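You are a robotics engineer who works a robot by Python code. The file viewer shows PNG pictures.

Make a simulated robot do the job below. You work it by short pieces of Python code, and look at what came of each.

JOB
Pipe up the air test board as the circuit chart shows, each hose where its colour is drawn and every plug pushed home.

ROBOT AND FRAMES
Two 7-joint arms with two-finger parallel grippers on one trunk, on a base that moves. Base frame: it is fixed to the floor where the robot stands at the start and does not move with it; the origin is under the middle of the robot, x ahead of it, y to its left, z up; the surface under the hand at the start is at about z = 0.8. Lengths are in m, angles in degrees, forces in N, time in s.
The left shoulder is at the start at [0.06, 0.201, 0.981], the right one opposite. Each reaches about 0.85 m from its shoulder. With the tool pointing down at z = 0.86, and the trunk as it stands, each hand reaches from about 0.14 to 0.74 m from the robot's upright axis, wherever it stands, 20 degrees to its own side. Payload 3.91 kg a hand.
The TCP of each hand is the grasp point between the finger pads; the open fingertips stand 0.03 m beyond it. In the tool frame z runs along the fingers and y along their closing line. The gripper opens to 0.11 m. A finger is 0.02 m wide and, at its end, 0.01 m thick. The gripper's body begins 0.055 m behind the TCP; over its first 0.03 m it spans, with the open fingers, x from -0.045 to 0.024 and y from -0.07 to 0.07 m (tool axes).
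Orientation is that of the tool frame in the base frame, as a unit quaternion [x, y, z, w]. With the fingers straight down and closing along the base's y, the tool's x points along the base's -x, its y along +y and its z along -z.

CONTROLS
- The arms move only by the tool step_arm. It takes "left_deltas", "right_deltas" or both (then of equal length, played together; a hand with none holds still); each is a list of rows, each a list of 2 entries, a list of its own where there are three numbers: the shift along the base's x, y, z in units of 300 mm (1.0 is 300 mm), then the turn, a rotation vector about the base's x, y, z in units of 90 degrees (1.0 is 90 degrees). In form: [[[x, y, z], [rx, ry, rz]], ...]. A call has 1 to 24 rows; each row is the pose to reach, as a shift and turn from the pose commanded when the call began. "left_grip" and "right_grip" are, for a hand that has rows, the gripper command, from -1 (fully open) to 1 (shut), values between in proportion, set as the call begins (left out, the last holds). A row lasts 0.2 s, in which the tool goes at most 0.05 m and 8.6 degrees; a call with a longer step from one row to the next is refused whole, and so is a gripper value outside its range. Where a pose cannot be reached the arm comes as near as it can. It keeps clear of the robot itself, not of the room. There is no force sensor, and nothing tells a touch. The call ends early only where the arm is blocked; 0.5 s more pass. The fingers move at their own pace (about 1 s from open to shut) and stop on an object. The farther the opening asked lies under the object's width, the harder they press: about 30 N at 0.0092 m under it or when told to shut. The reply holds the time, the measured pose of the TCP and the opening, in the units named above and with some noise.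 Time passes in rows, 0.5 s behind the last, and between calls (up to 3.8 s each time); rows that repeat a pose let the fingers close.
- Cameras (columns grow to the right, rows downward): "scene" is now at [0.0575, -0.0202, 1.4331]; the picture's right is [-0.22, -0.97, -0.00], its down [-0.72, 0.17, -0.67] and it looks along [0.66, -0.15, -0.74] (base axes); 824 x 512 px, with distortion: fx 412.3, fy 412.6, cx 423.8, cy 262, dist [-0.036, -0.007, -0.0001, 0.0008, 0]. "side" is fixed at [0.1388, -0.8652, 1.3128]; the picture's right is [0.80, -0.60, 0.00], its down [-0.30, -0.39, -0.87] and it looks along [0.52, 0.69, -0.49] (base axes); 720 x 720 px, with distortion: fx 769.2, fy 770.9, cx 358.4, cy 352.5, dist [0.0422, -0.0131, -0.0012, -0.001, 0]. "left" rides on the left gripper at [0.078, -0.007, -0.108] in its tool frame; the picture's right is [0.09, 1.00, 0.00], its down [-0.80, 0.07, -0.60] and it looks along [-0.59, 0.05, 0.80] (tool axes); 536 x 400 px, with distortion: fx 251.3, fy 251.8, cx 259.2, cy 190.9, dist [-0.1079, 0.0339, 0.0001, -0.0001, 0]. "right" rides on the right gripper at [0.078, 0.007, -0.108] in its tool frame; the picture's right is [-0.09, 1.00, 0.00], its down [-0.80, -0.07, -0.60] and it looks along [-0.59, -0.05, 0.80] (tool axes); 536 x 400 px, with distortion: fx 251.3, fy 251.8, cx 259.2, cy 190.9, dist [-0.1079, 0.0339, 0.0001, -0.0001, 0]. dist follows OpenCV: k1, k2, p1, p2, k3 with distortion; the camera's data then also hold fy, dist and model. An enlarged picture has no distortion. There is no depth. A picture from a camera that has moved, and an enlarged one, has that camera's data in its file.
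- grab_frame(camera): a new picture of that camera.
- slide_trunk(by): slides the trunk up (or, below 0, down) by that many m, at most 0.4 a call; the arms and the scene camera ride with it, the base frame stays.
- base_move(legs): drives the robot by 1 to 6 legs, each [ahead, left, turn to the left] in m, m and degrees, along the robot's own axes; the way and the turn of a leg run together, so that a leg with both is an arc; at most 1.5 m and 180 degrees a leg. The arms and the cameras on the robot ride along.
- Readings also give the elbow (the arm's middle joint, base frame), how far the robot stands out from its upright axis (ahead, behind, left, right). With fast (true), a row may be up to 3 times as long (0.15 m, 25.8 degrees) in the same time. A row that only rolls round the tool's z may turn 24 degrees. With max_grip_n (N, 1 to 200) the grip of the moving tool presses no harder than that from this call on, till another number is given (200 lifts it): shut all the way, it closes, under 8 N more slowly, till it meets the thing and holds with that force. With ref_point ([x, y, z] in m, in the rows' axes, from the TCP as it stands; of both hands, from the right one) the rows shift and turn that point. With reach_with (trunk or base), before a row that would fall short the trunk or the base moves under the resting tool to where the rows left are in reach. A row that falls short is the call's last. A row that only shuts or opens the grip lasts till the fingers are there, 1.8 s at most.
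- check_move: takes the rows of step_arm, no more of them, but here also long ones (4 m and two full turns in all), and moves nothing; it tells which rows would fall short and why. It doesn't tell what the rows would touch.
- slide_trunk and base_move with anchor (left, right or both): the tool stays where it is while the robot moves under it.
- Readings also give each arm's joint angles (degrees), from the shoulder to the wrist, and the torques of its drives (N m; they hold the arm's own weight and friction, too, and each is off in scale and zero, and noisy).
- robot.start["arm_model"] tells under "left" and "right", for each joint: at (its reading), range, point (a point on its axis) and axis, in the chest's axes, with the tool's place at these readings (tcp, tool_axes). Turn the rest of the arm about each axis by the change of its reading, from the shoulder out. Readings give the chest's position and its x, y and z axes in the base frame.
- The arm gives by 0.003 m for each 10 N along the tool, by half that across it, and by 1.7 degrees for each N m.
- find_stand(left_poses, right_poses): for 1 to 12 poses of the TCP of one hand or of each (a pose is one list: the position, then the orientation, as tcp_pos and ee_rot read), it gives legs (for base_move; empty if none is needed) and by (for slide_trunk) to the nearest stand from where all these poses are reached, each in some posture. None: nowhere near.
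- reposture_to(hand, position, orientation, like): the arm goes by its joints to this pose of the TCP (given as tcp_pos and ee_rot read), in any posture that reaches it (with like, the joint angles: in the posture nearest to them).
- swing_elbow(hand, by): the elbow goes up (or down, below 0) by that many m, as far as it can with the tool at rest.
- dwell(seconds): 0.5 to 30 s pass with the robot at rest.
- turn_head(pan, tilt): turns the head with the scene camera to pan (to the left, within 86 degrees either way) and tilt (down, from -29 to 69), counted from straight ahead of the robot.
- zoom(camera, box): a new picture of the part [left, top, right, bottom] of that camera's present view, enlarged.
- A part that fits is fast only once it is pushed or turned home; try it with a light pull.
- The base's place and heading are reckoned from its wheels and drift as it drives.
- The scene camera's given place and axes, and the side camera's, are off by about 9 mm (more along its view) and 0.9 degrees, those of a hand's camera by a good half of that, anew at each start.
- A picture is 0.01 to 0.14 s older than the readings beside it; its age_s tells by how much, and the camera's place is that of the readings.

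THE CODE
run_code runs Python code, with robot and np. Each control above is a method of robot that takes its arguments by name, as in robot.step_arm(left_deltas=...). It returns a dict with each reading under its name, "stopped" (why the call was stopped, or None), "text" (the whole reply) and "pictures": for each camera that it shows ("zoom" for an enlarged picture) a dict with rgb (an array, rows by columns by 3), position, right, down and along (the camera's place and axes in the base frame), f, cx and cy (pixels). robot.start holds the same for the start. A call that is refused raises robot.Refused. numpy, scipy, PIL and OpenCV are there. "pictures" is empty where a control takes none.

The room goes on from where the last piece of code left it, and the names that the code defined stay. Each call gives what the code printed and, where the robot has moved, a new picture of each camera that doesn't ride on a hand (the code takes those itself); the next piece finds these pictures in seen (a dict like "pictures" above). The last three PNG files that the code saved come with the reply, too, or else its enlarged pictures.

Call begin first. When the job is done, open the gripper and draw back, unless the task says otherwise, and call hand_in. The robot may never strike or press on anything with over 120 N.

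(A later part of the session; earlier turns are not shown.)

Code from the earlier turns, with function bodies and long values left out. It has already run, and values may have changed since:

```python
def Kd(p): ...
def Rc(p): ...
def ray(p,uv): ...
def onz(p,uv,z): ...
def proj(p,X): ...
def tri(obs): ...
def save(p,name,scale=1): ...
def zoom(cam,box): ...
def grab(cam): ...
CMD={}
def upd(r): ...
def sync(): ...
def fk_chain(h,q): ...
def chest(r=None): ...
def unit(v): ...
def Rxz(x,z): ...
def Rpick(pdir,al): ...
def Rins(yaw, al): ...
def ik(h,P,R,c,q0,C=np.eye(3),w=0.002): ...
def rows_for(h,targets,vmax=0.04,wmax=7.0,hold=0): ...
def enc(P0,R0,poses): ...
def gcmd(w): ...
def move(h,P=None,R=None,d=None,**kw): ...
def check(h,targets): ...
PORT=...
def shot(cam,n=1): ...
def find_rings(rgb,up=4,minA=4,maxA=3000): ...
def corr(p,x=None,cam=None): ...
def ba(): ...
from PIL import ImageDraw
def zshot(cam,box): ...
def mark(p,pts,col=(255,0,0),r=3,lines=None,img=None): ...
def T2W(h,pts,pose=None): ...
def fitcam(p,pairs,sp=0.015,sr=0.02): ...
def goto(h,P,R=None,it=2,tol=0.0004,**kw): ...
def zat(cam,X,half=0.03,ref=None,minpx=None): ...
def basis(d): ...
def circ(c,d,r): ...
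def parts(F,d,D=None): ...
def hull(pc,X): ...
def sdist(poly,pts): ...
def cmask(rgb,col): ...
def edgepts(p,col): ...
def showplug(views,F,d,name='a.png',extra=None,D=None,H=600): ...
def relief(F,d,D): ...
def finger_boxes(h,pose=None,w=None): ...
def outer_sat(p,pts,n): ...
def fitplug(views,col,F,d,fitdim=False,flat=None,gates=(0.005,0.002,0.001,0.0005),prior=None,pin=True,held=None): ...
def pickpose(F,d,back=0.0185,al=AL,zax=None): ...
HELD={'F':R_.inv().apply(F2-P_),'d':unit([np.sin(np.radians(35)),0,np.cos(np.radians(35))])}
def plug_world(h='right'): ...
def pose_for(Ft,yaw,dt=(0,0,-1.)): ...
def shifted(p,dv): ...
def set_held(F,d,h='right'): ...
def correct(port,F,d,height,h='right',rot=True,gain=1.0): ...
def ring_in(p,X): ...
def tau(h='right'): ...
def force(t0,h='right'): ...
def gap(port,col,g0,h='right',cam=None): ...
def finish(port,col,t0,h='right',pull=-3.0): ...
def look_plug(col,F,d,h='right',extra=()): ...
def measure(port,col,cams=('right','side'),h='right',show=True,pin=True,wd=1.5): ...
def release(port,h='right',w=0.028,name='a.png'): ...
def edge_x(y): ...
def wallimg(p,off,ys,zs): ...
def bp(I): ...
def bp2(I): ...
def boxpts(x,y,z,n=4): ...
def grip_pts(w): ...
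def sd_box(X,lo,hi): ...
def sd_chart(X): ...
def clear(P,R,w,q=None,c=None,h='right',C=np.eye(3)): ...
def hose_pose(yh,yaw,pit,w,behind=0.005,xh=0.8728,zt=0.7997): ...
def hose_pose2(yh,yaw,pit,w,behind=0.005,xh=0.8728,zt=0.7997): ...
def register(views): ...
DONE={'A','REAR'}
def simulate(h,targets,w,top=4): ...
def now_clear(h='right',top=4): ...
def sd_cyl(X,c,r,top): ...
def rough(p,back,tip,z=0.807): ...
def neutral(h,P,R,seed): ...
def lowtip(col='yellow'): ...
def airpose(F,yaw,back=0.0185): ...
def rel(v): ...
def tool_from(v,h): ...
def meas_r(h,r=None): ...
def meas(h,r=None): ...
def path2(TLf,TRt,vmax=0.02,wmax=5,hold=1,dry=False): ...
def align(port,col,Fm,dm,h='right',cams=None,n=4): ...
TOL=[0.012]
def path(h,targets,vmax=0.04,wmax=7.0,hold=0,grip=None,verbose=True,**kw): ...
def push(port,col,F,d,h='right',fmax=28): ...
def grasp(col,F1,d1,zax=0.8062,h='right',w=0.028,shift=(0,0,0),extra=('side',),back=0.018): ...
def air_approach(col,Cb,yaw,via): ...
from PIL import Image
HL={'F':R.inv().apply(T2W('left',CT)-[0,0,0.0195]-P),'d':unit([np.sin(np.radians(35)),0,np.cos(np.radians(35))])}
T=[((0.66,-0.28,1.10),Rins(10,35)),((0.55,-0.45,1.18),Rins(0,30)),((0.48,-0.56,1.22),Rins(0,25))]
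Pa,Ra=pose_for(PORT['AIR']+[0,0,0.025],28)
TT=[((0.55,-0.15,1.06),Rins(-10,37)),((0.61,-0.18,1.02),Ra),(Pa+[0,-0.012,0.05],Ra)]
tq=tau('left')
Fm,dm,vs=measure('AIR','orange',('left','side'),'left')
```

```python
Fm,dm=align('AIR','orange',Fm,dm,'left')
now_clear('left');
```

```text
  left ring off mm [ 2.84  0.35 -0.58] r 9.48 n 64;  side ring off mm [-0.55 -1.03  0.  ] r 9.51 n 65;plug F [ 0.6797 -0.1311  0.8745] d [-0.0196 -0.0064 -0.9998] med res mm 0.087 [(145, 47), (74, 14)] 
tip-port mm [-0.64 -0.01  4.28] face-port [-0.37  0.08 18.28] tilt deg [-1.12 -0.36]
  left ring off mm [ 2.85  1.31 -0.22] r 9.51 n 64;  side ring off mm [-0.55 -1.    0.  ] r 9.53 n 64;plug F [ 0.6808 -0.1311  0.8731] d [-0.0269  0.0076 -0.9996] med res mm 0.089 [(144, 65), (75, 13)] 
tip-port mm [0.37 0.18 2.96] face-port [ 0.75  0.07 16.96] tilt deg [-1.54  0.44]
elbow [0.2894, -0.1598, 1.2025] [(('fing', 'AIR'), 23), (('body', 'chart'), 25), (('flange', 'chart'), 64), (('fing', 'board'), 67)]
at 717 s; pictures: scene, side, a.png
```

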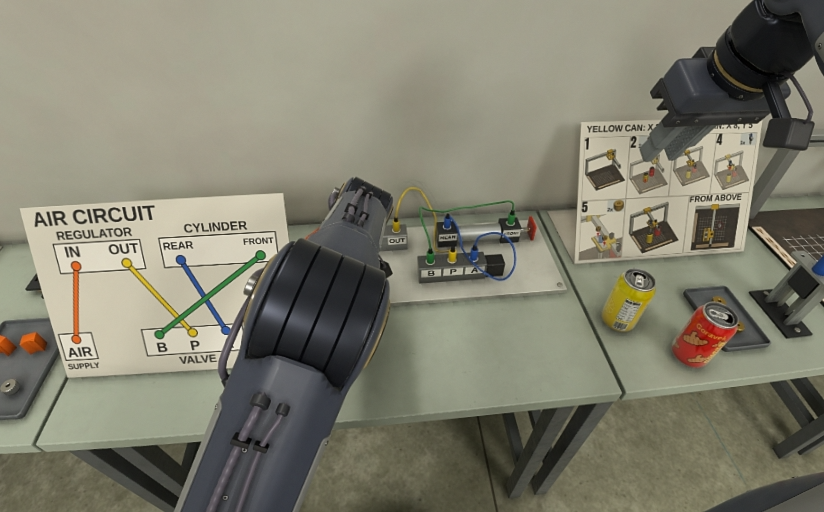

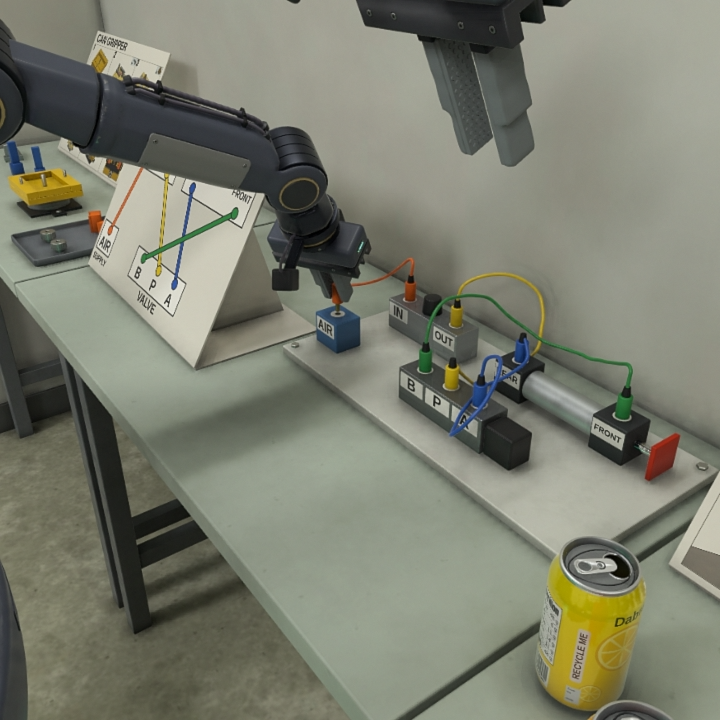

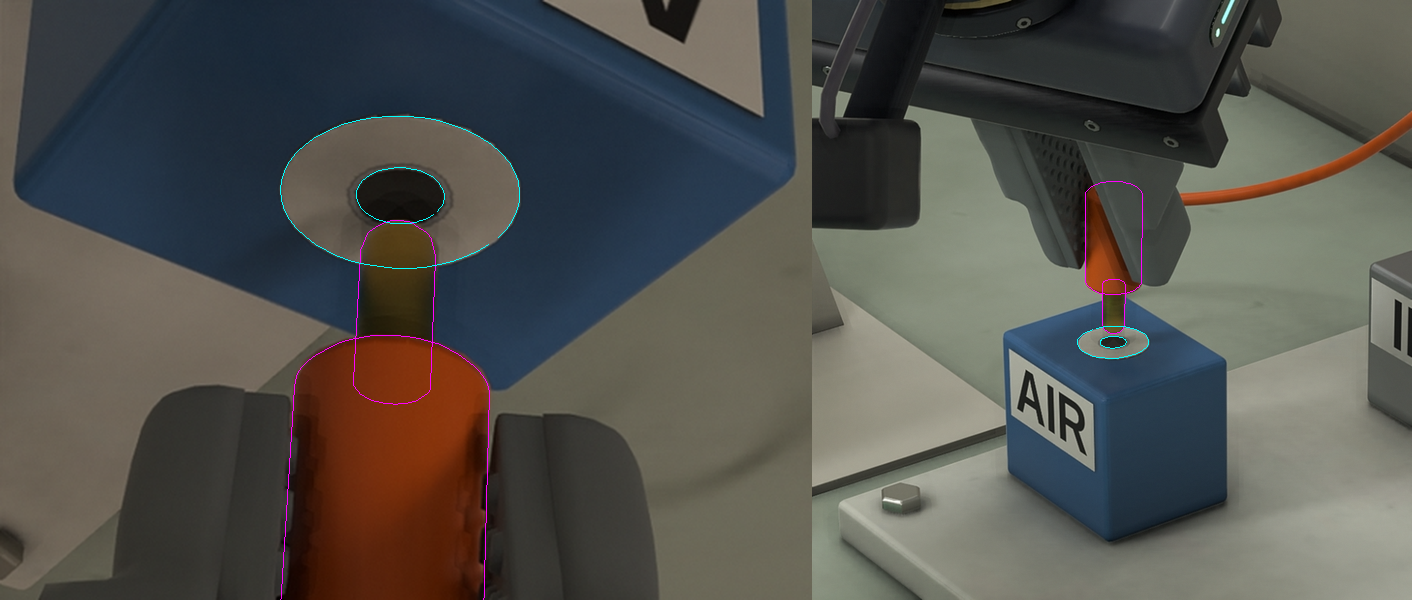

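```python
ok,t0,v=push('AIR','orange',Fm,dm,'left')
print(ok);now_clear('left')
showplug([v,zat('side',PORT['AIR']+[0,0,0.01],0.03)],None,None)
```

```text
gap 11.14 62 force [ 1.3 -0.1  1.6] lag [-1.2  1.4  0.2] z 0.9034
gap 9.19 63 force [ 4.9 -1.7  2.2] lag [0.8 1.8 0.9] z 0.9021
gap 7.98 61 force [ 3.1 -1.4  3.5] lag [0.7 3.5 1.7] z 0.9008
gap 5.28 53 force [ 2.2 -1.2  3.5] lag [0.5 2.8 0.6] z 0.8977
gap 4.8 52 force [ 2.7 -2.4  4. ] lag [0.9 2.1 2.2] z 0.8973
gap 4.33 50 force [ 1.7 -2.7  6.2] lag [1.1 2.3 3.4] z 0.8965
gap 3.57 49 force [ 1.9 -2.9  8.7] lag [0.6 2.3 4.6] z 0.8957
gap 3.06 49 force [ 2.5 -1.4 10.2] lag [-0.2  1.1  5.6] z 0.8948
gap 0.27 44 force [ 1.2 -2.6  9.2] lag [0.3 2.1 6. ] z 0.8931
gap -0.97 39 force [ 2.4 -3.   9.3] lag [0.9 3.4 6.2] z 0.8913
gap -0.92 40 force [ 1.1 -2.7 13.6] lag [-0.7  1.4  7.1] z 0.8903
gap -0.99 38 force [ 2.8 -1.8 15.9] lag [0.2 2.3 9.8] z 0.891
True
elbow [0.2911, -0.1653, 1.1929] [(('fing', 'AIR'), 4), (('body', 'chart'), 28), (('fing', 'board'), 48), (('flange', 'chart'), 64)]
at 726 s; pictures: scene, side, a.png
```

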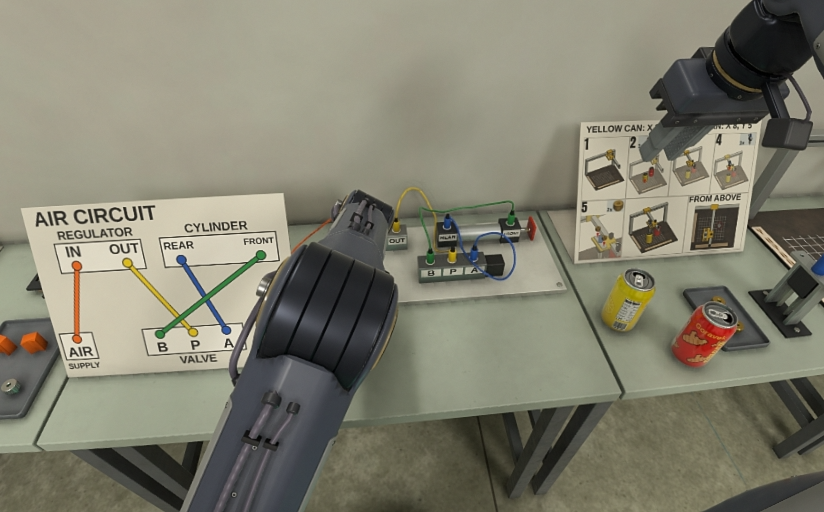

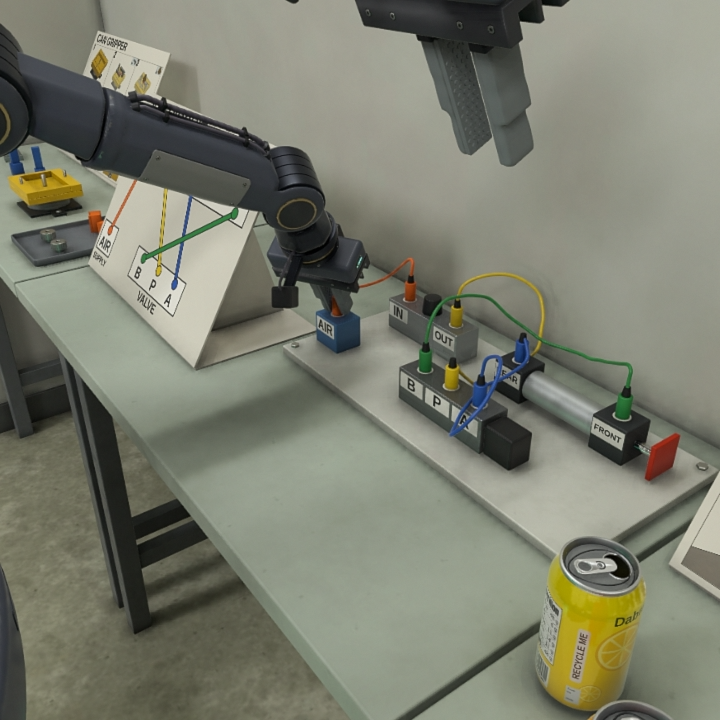

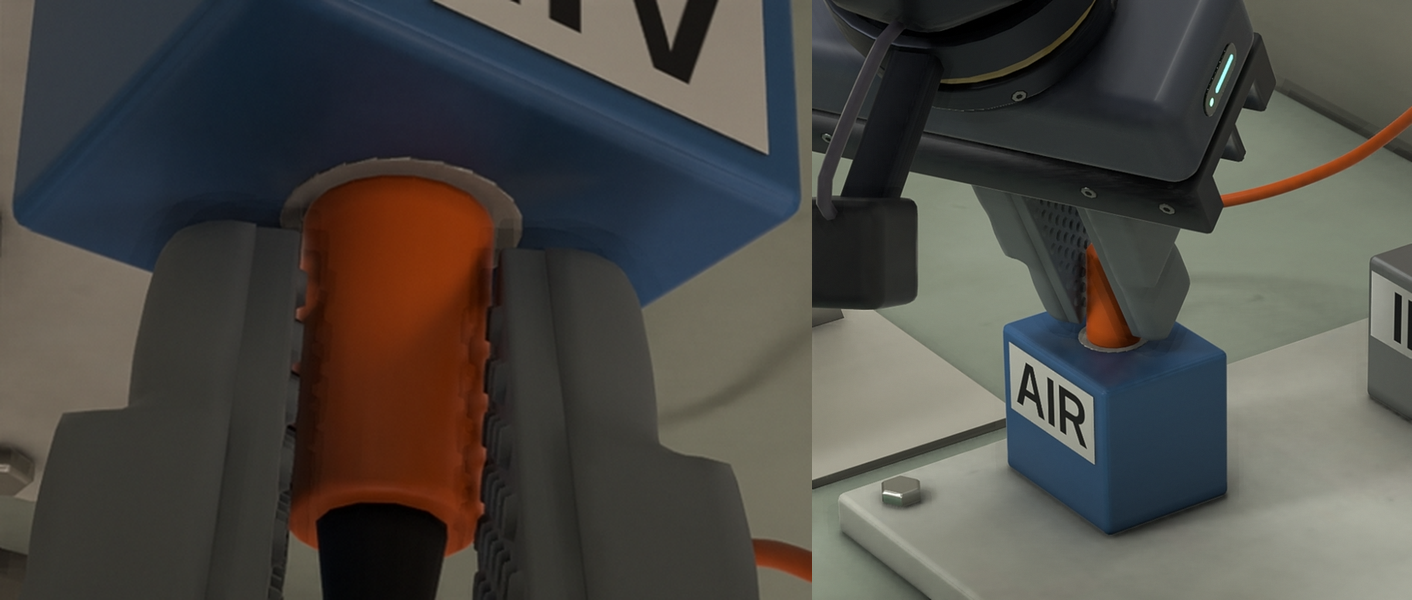

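```python
g,v=finish('AIR','orange',t0,'left');TOL[0]=0.012
if g<0.0008:
    P,R=CMD['left'];zt=R.apply([0,0,1])
    TB=[(P-zt*0.03,R),(P-zt*0.07+[-0.01,-0.02,0.03],R),((0.54,-0.21,1.07),R)]
    simulate('left',TB,0.026);check('left',TB)
    move('left',grip=gcmd(0.026),hold=5)
    path('left',TB[:1],vmax=0.008)
    v2=zat('left',PORT['AIR']+[0,0,0.012],0.03)
    path('left',TB[1:2],vmax=0.012)
    showplug([v2,zat('side',PORT['AIR']+[0,0,0.01],0.03)],None,None);DONE.add('AIR')
now_clear('left');
```

```text
pull [ 2.2 -2.8  2.9] rise mm 1.16
pull [ 1.3 -2.6  1.8] rise mm 1.15
pull [ 2.3 -1.   0.2] rise mm -0.78
pull [ 3.2 -0.7 -2.4] rise mm -0.78
pull [ 3.  -0.7 -3.5] rise mm 0.74
gap under pull -0.86
end q [-74.  48. -56.  75.  -7.  66.  57.] [(('fing', 'AIR'), 16), (('body', 'chart'), 30), (('fing', 'board'), 59), (('fing', 'chart'), 69)]
every row is in reach
left [ 0.6696 -0.1381  0.8904] err mm [-0.4  2.2  0.4] deg 0.3 w 0.0254 q [-47.5, 64.5, -48.3, 70.7, -2.1, 42.1, 50.7]
left [ 0.6555 -0.1458  0.9172] err mm [-0.8  2.5  1.8] deg 0.35 w 0.0254 q [-50.6, 61.8, -49.3, 72.2, -2.7, 44.5, 51.1]
left [ 0.6266 -0.1755  0.9791] err mm [-1.3  3.6 -0.2] deg 0.36 w 0.0254 q [-57.5, 57.2, -51.0, 70.7, -4.1, 53.6, 52.7]
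elbow [0.2395, -0.1658, 1.2336] [(('body', 'chart'), 64), (('fing', 'chart'), 78), (('body', 'green'), 88), (('fing', 'AIR'), 99)]
at 736 s; pictures: scene, side, a.png
```

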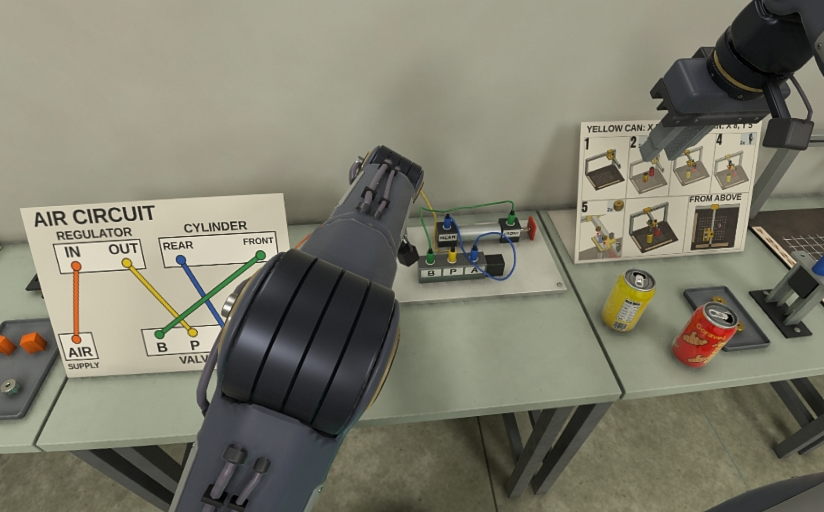

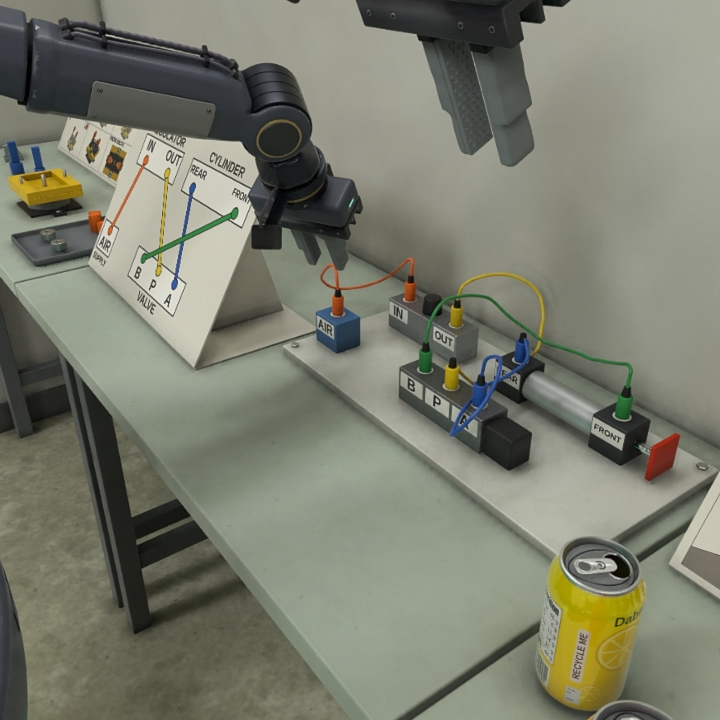

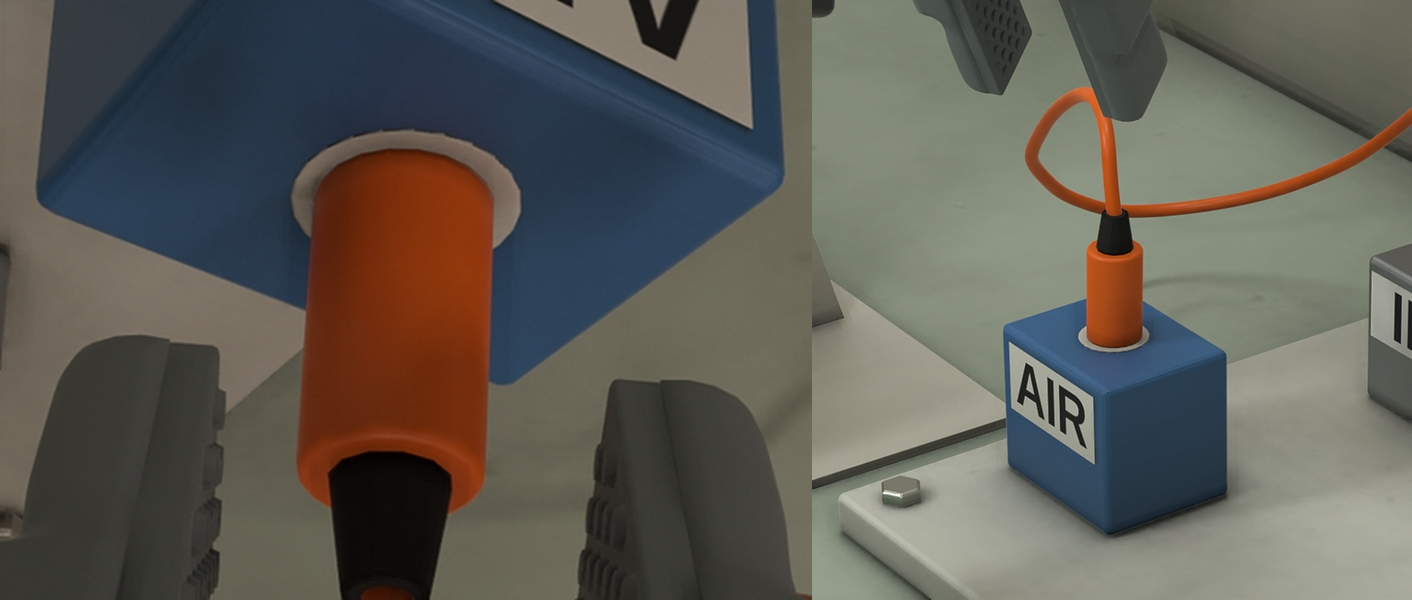

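```python
R=CMD['left'][1]
TB=[((0.55,-0.19,1.08),Rins(15,35)),((0.44,-0.05,1.18),Rins(0,25)),((0.38,0.20,1.22),Rins(0,15))]
simulate('left',TB,0.026);check('left',TB)
path('left',TB,vmax=0.025)
move('left',grip=-1,hold=6)
T=[((0.40,-0.60,1.26),Rins(0,20))]
simulate('right',T,0.11);check('right',T)
path('right',T,vmax=0.025,grip=-1,hold=4)
upd(robot.dwell(seconds=5))
ims=[]
for k in ['AIR','IN','OUT','P','B','FRONT','A','REAR']:
    v=zat('side',PORT[k]+[0,0,0.008],0.03,minpx=40)
    im=Image.fromarray(v['rgb']).resize((400,400),Image.LANCZOS);ImageDraw.Draw(im).text((5,5),k,fill=(255,0,0));ims.append(np.array(im))
save(np.vstack([np.hstack(ims[:4]),np.hstack(ims[4:])]),'a.png')
save(zshot('scene',[290,150,580,330]),'b.png')
save(zshot('scene',[10,185,320,385]),'c.png')
```

```text
end q [-83. -21. -57.  68. -45. 110.   3.] [(('body', 'chart'), 76), (('fing', 'chart'), 81), (('body', 'green'), 103), (('fing', 'green'), 105)]
every row is in reach
left [0.3783 0.2034 1.2204] err mm [-1.7  3.4  0.4] deg 0.17 w 0.0254 q [-74.6, -17.2, -56.1, 68.3, -39.5, 107.0, -0.9]
left [0.3791 0.205  1.2206] err mm [-0.9  5.   0.6] deg 0.32 w 0.1101 q [-74.7, -16.8, -56.5, 68.2, -39.5, 107.0, -1.2]
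end q [-26.  -3. -29.  59. -20. 101. -14.] [(('fing', 'chart2'), 249), (('fing', 'canY'), 278), (('fing', 'canR'), 296), (('body', 'chart2'), 317)]
every row is in reach
right [ 0.3976 -0.5984  1.2607] err mm [-2.4  1.6  0.7] deg 0.47 w 0.11 q [-26.5, -3.9, -27.4, 59.8, -20.8, 100.8, -13.2]
at 752 s; pictures: scene, side, a.png, b.png, c.png
```

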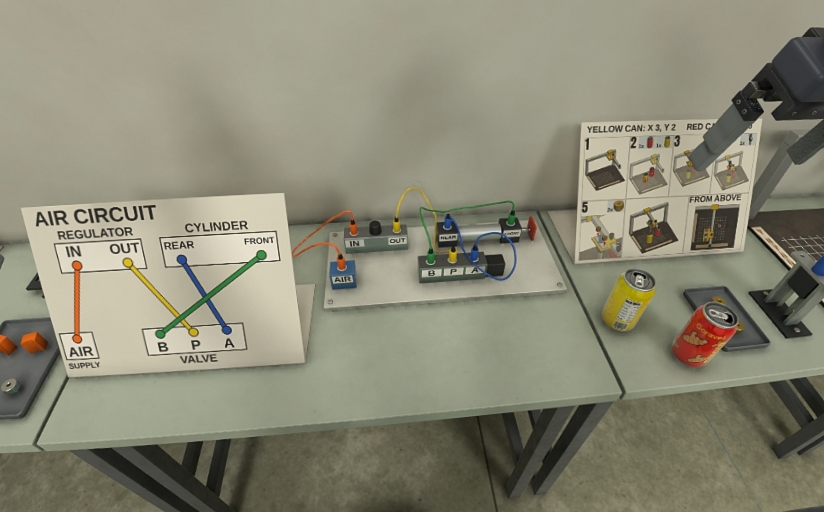

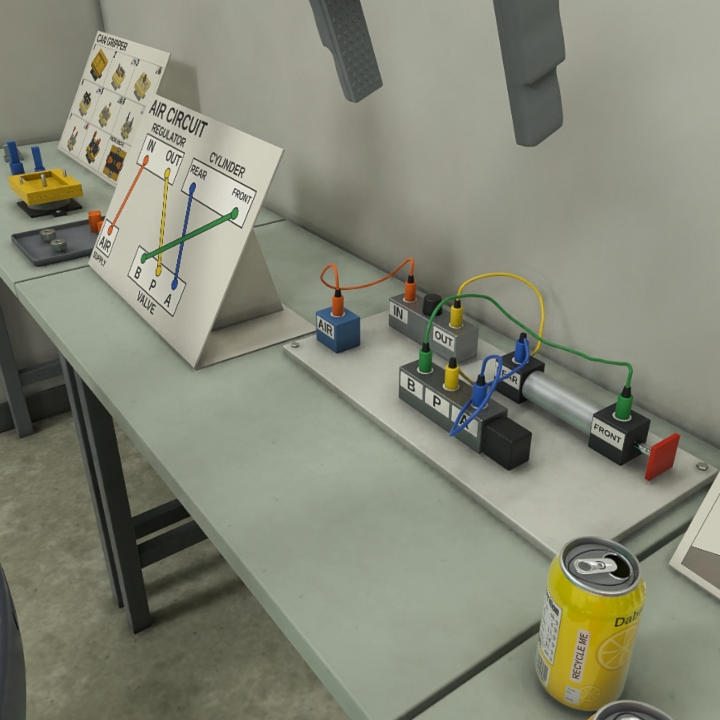

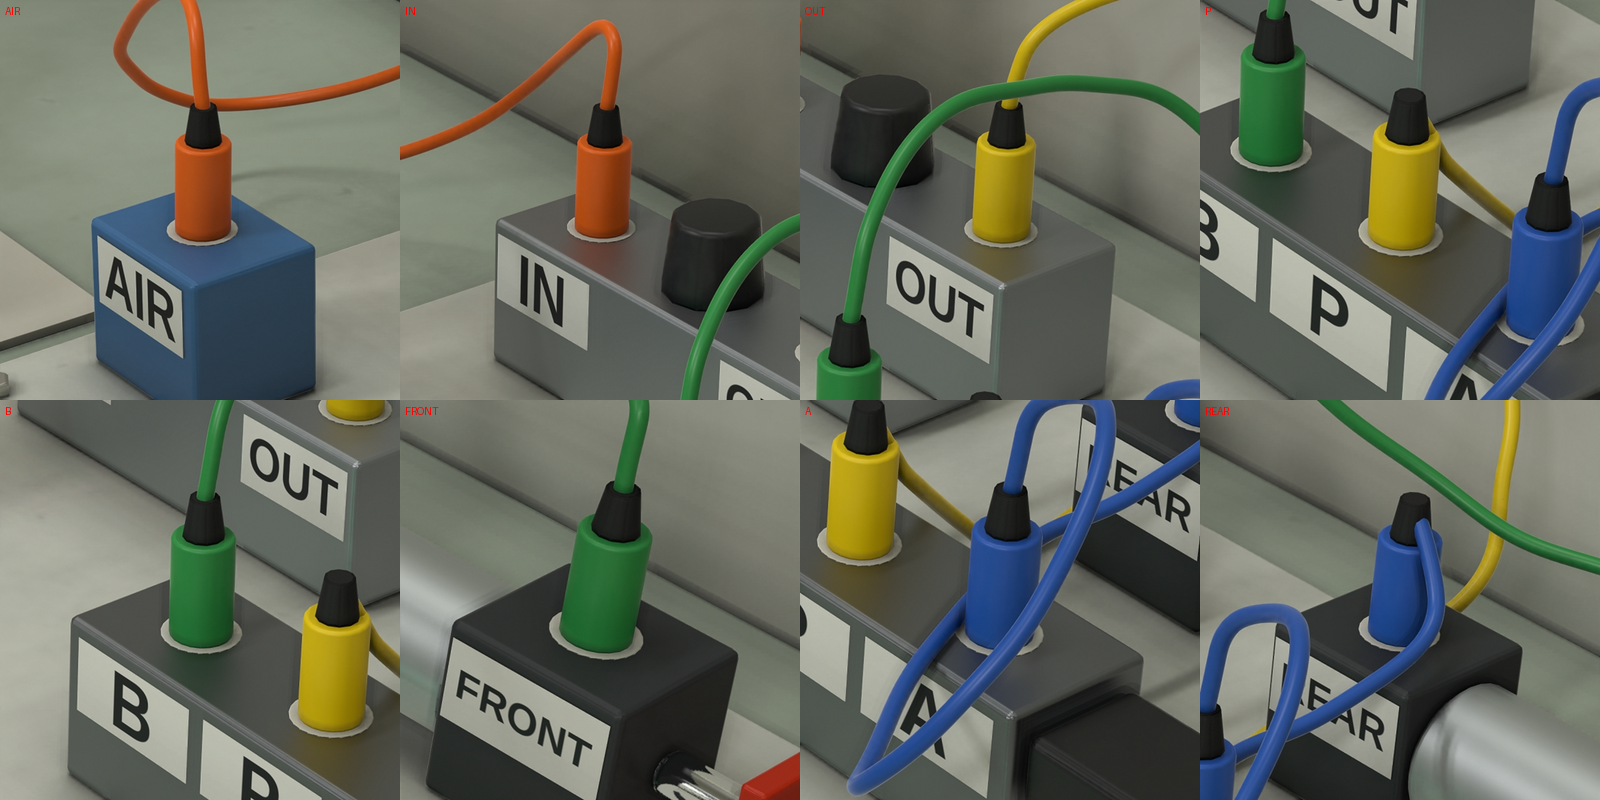

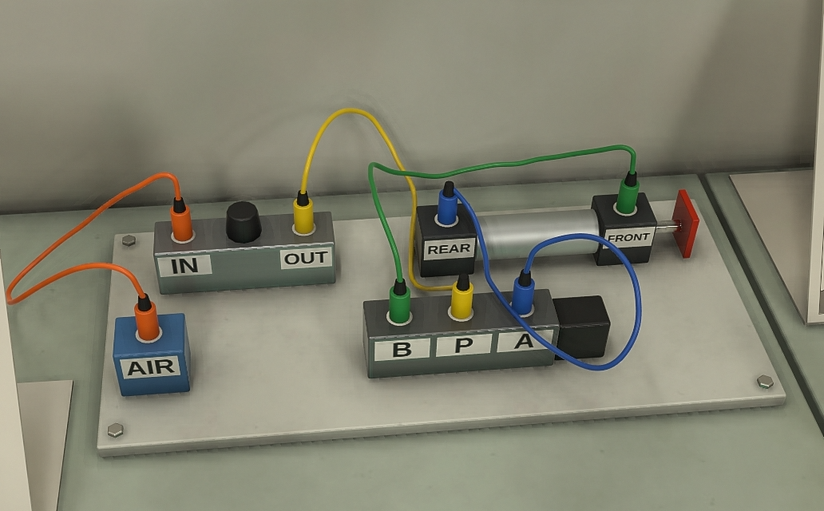

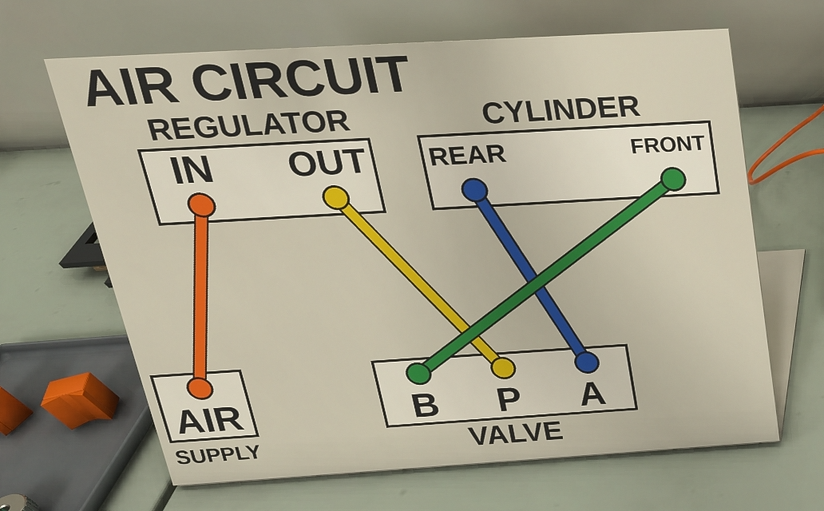

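```python
ims=[]
for k in ['P','REAR']:
    for cam in ('side','scene'):
        v=zat(cam,PORT[k]+[0,0,0.025],0.04,minpx=30)
        im=Image.fromarray(v['rgb']);im=im.resize((int(im.width*500/im.height),500),Image.LANCZOS);ims.append(np.array(im))
save(np.vstack([np.hstack(ims[:2]),np.hstack(ims[2:])]),'a.png')
# height of each barrel's face over its port, from the side camera
for k,c in [('AIR','orange'),('IN','orange'),('OUT','yellow'),('P','yellow'),('B','green'),('FRONT','green'),('A','blue'),('REAR','blue')]:
    v=zat('side',PORT[k]+[0,0,0.012],0.03,minpx=40);pc=corr(v)
    m=cmask(v['rgb'],c)
    top=proj(pc,PORT[k]+[0,0,0.0265])[0];print(k,np.round(top,1))
```

```text
AIR [357.5 270.5]
IN [362.2 272.4]
OUT [365.8 268.3]
P [366.1 259. ]
B [363.9 261.9]
FRONT [380.4 254.4]
A [368.6 257.3]
REAR [370.5 262.9]
at 752 s; pictures: a.png
```

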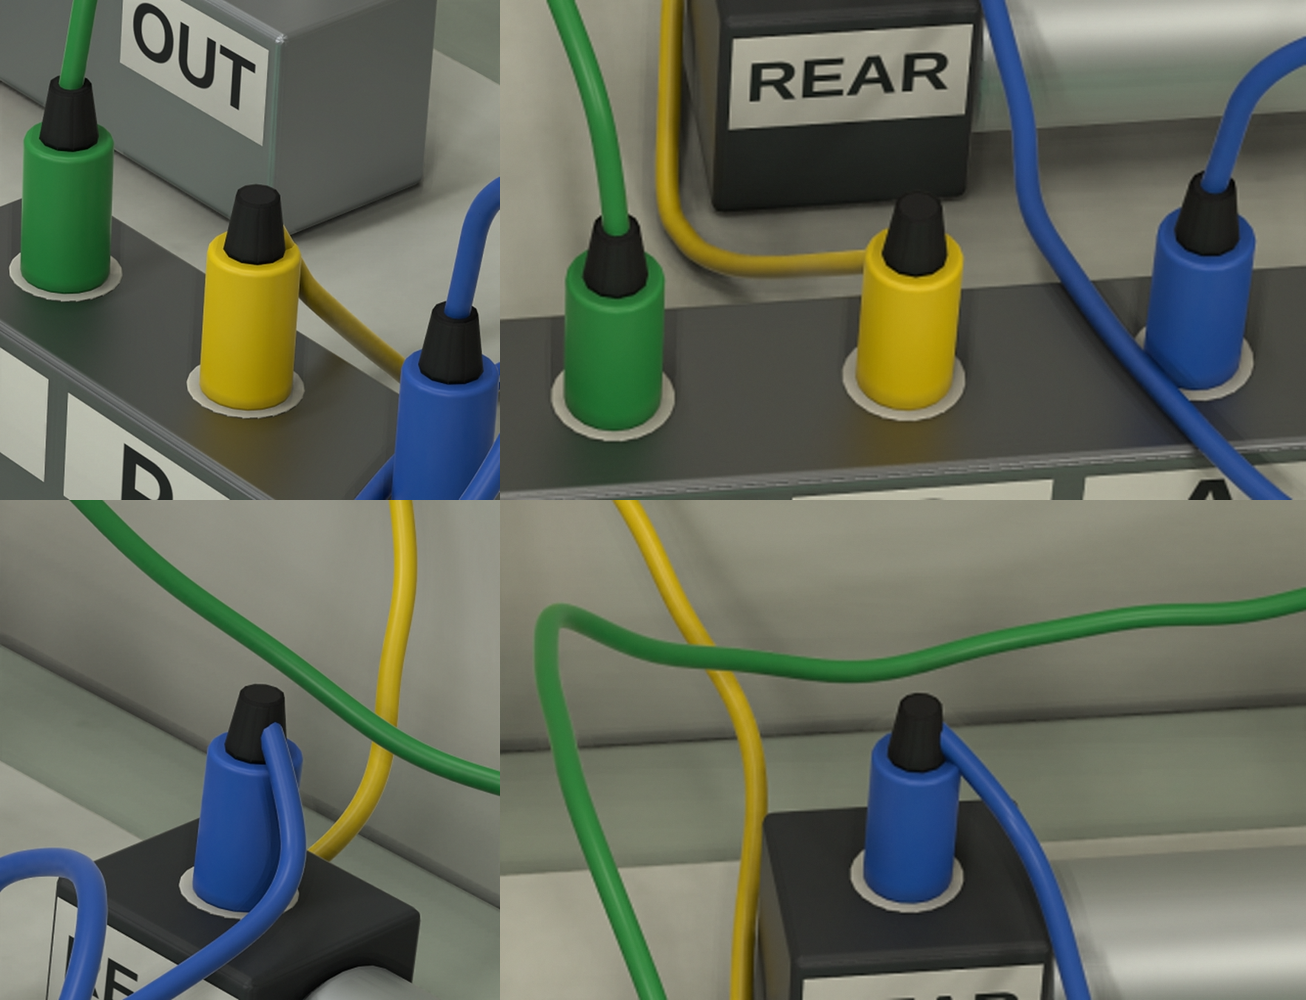

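Request:
hand_in()

```text
Handed in.
```

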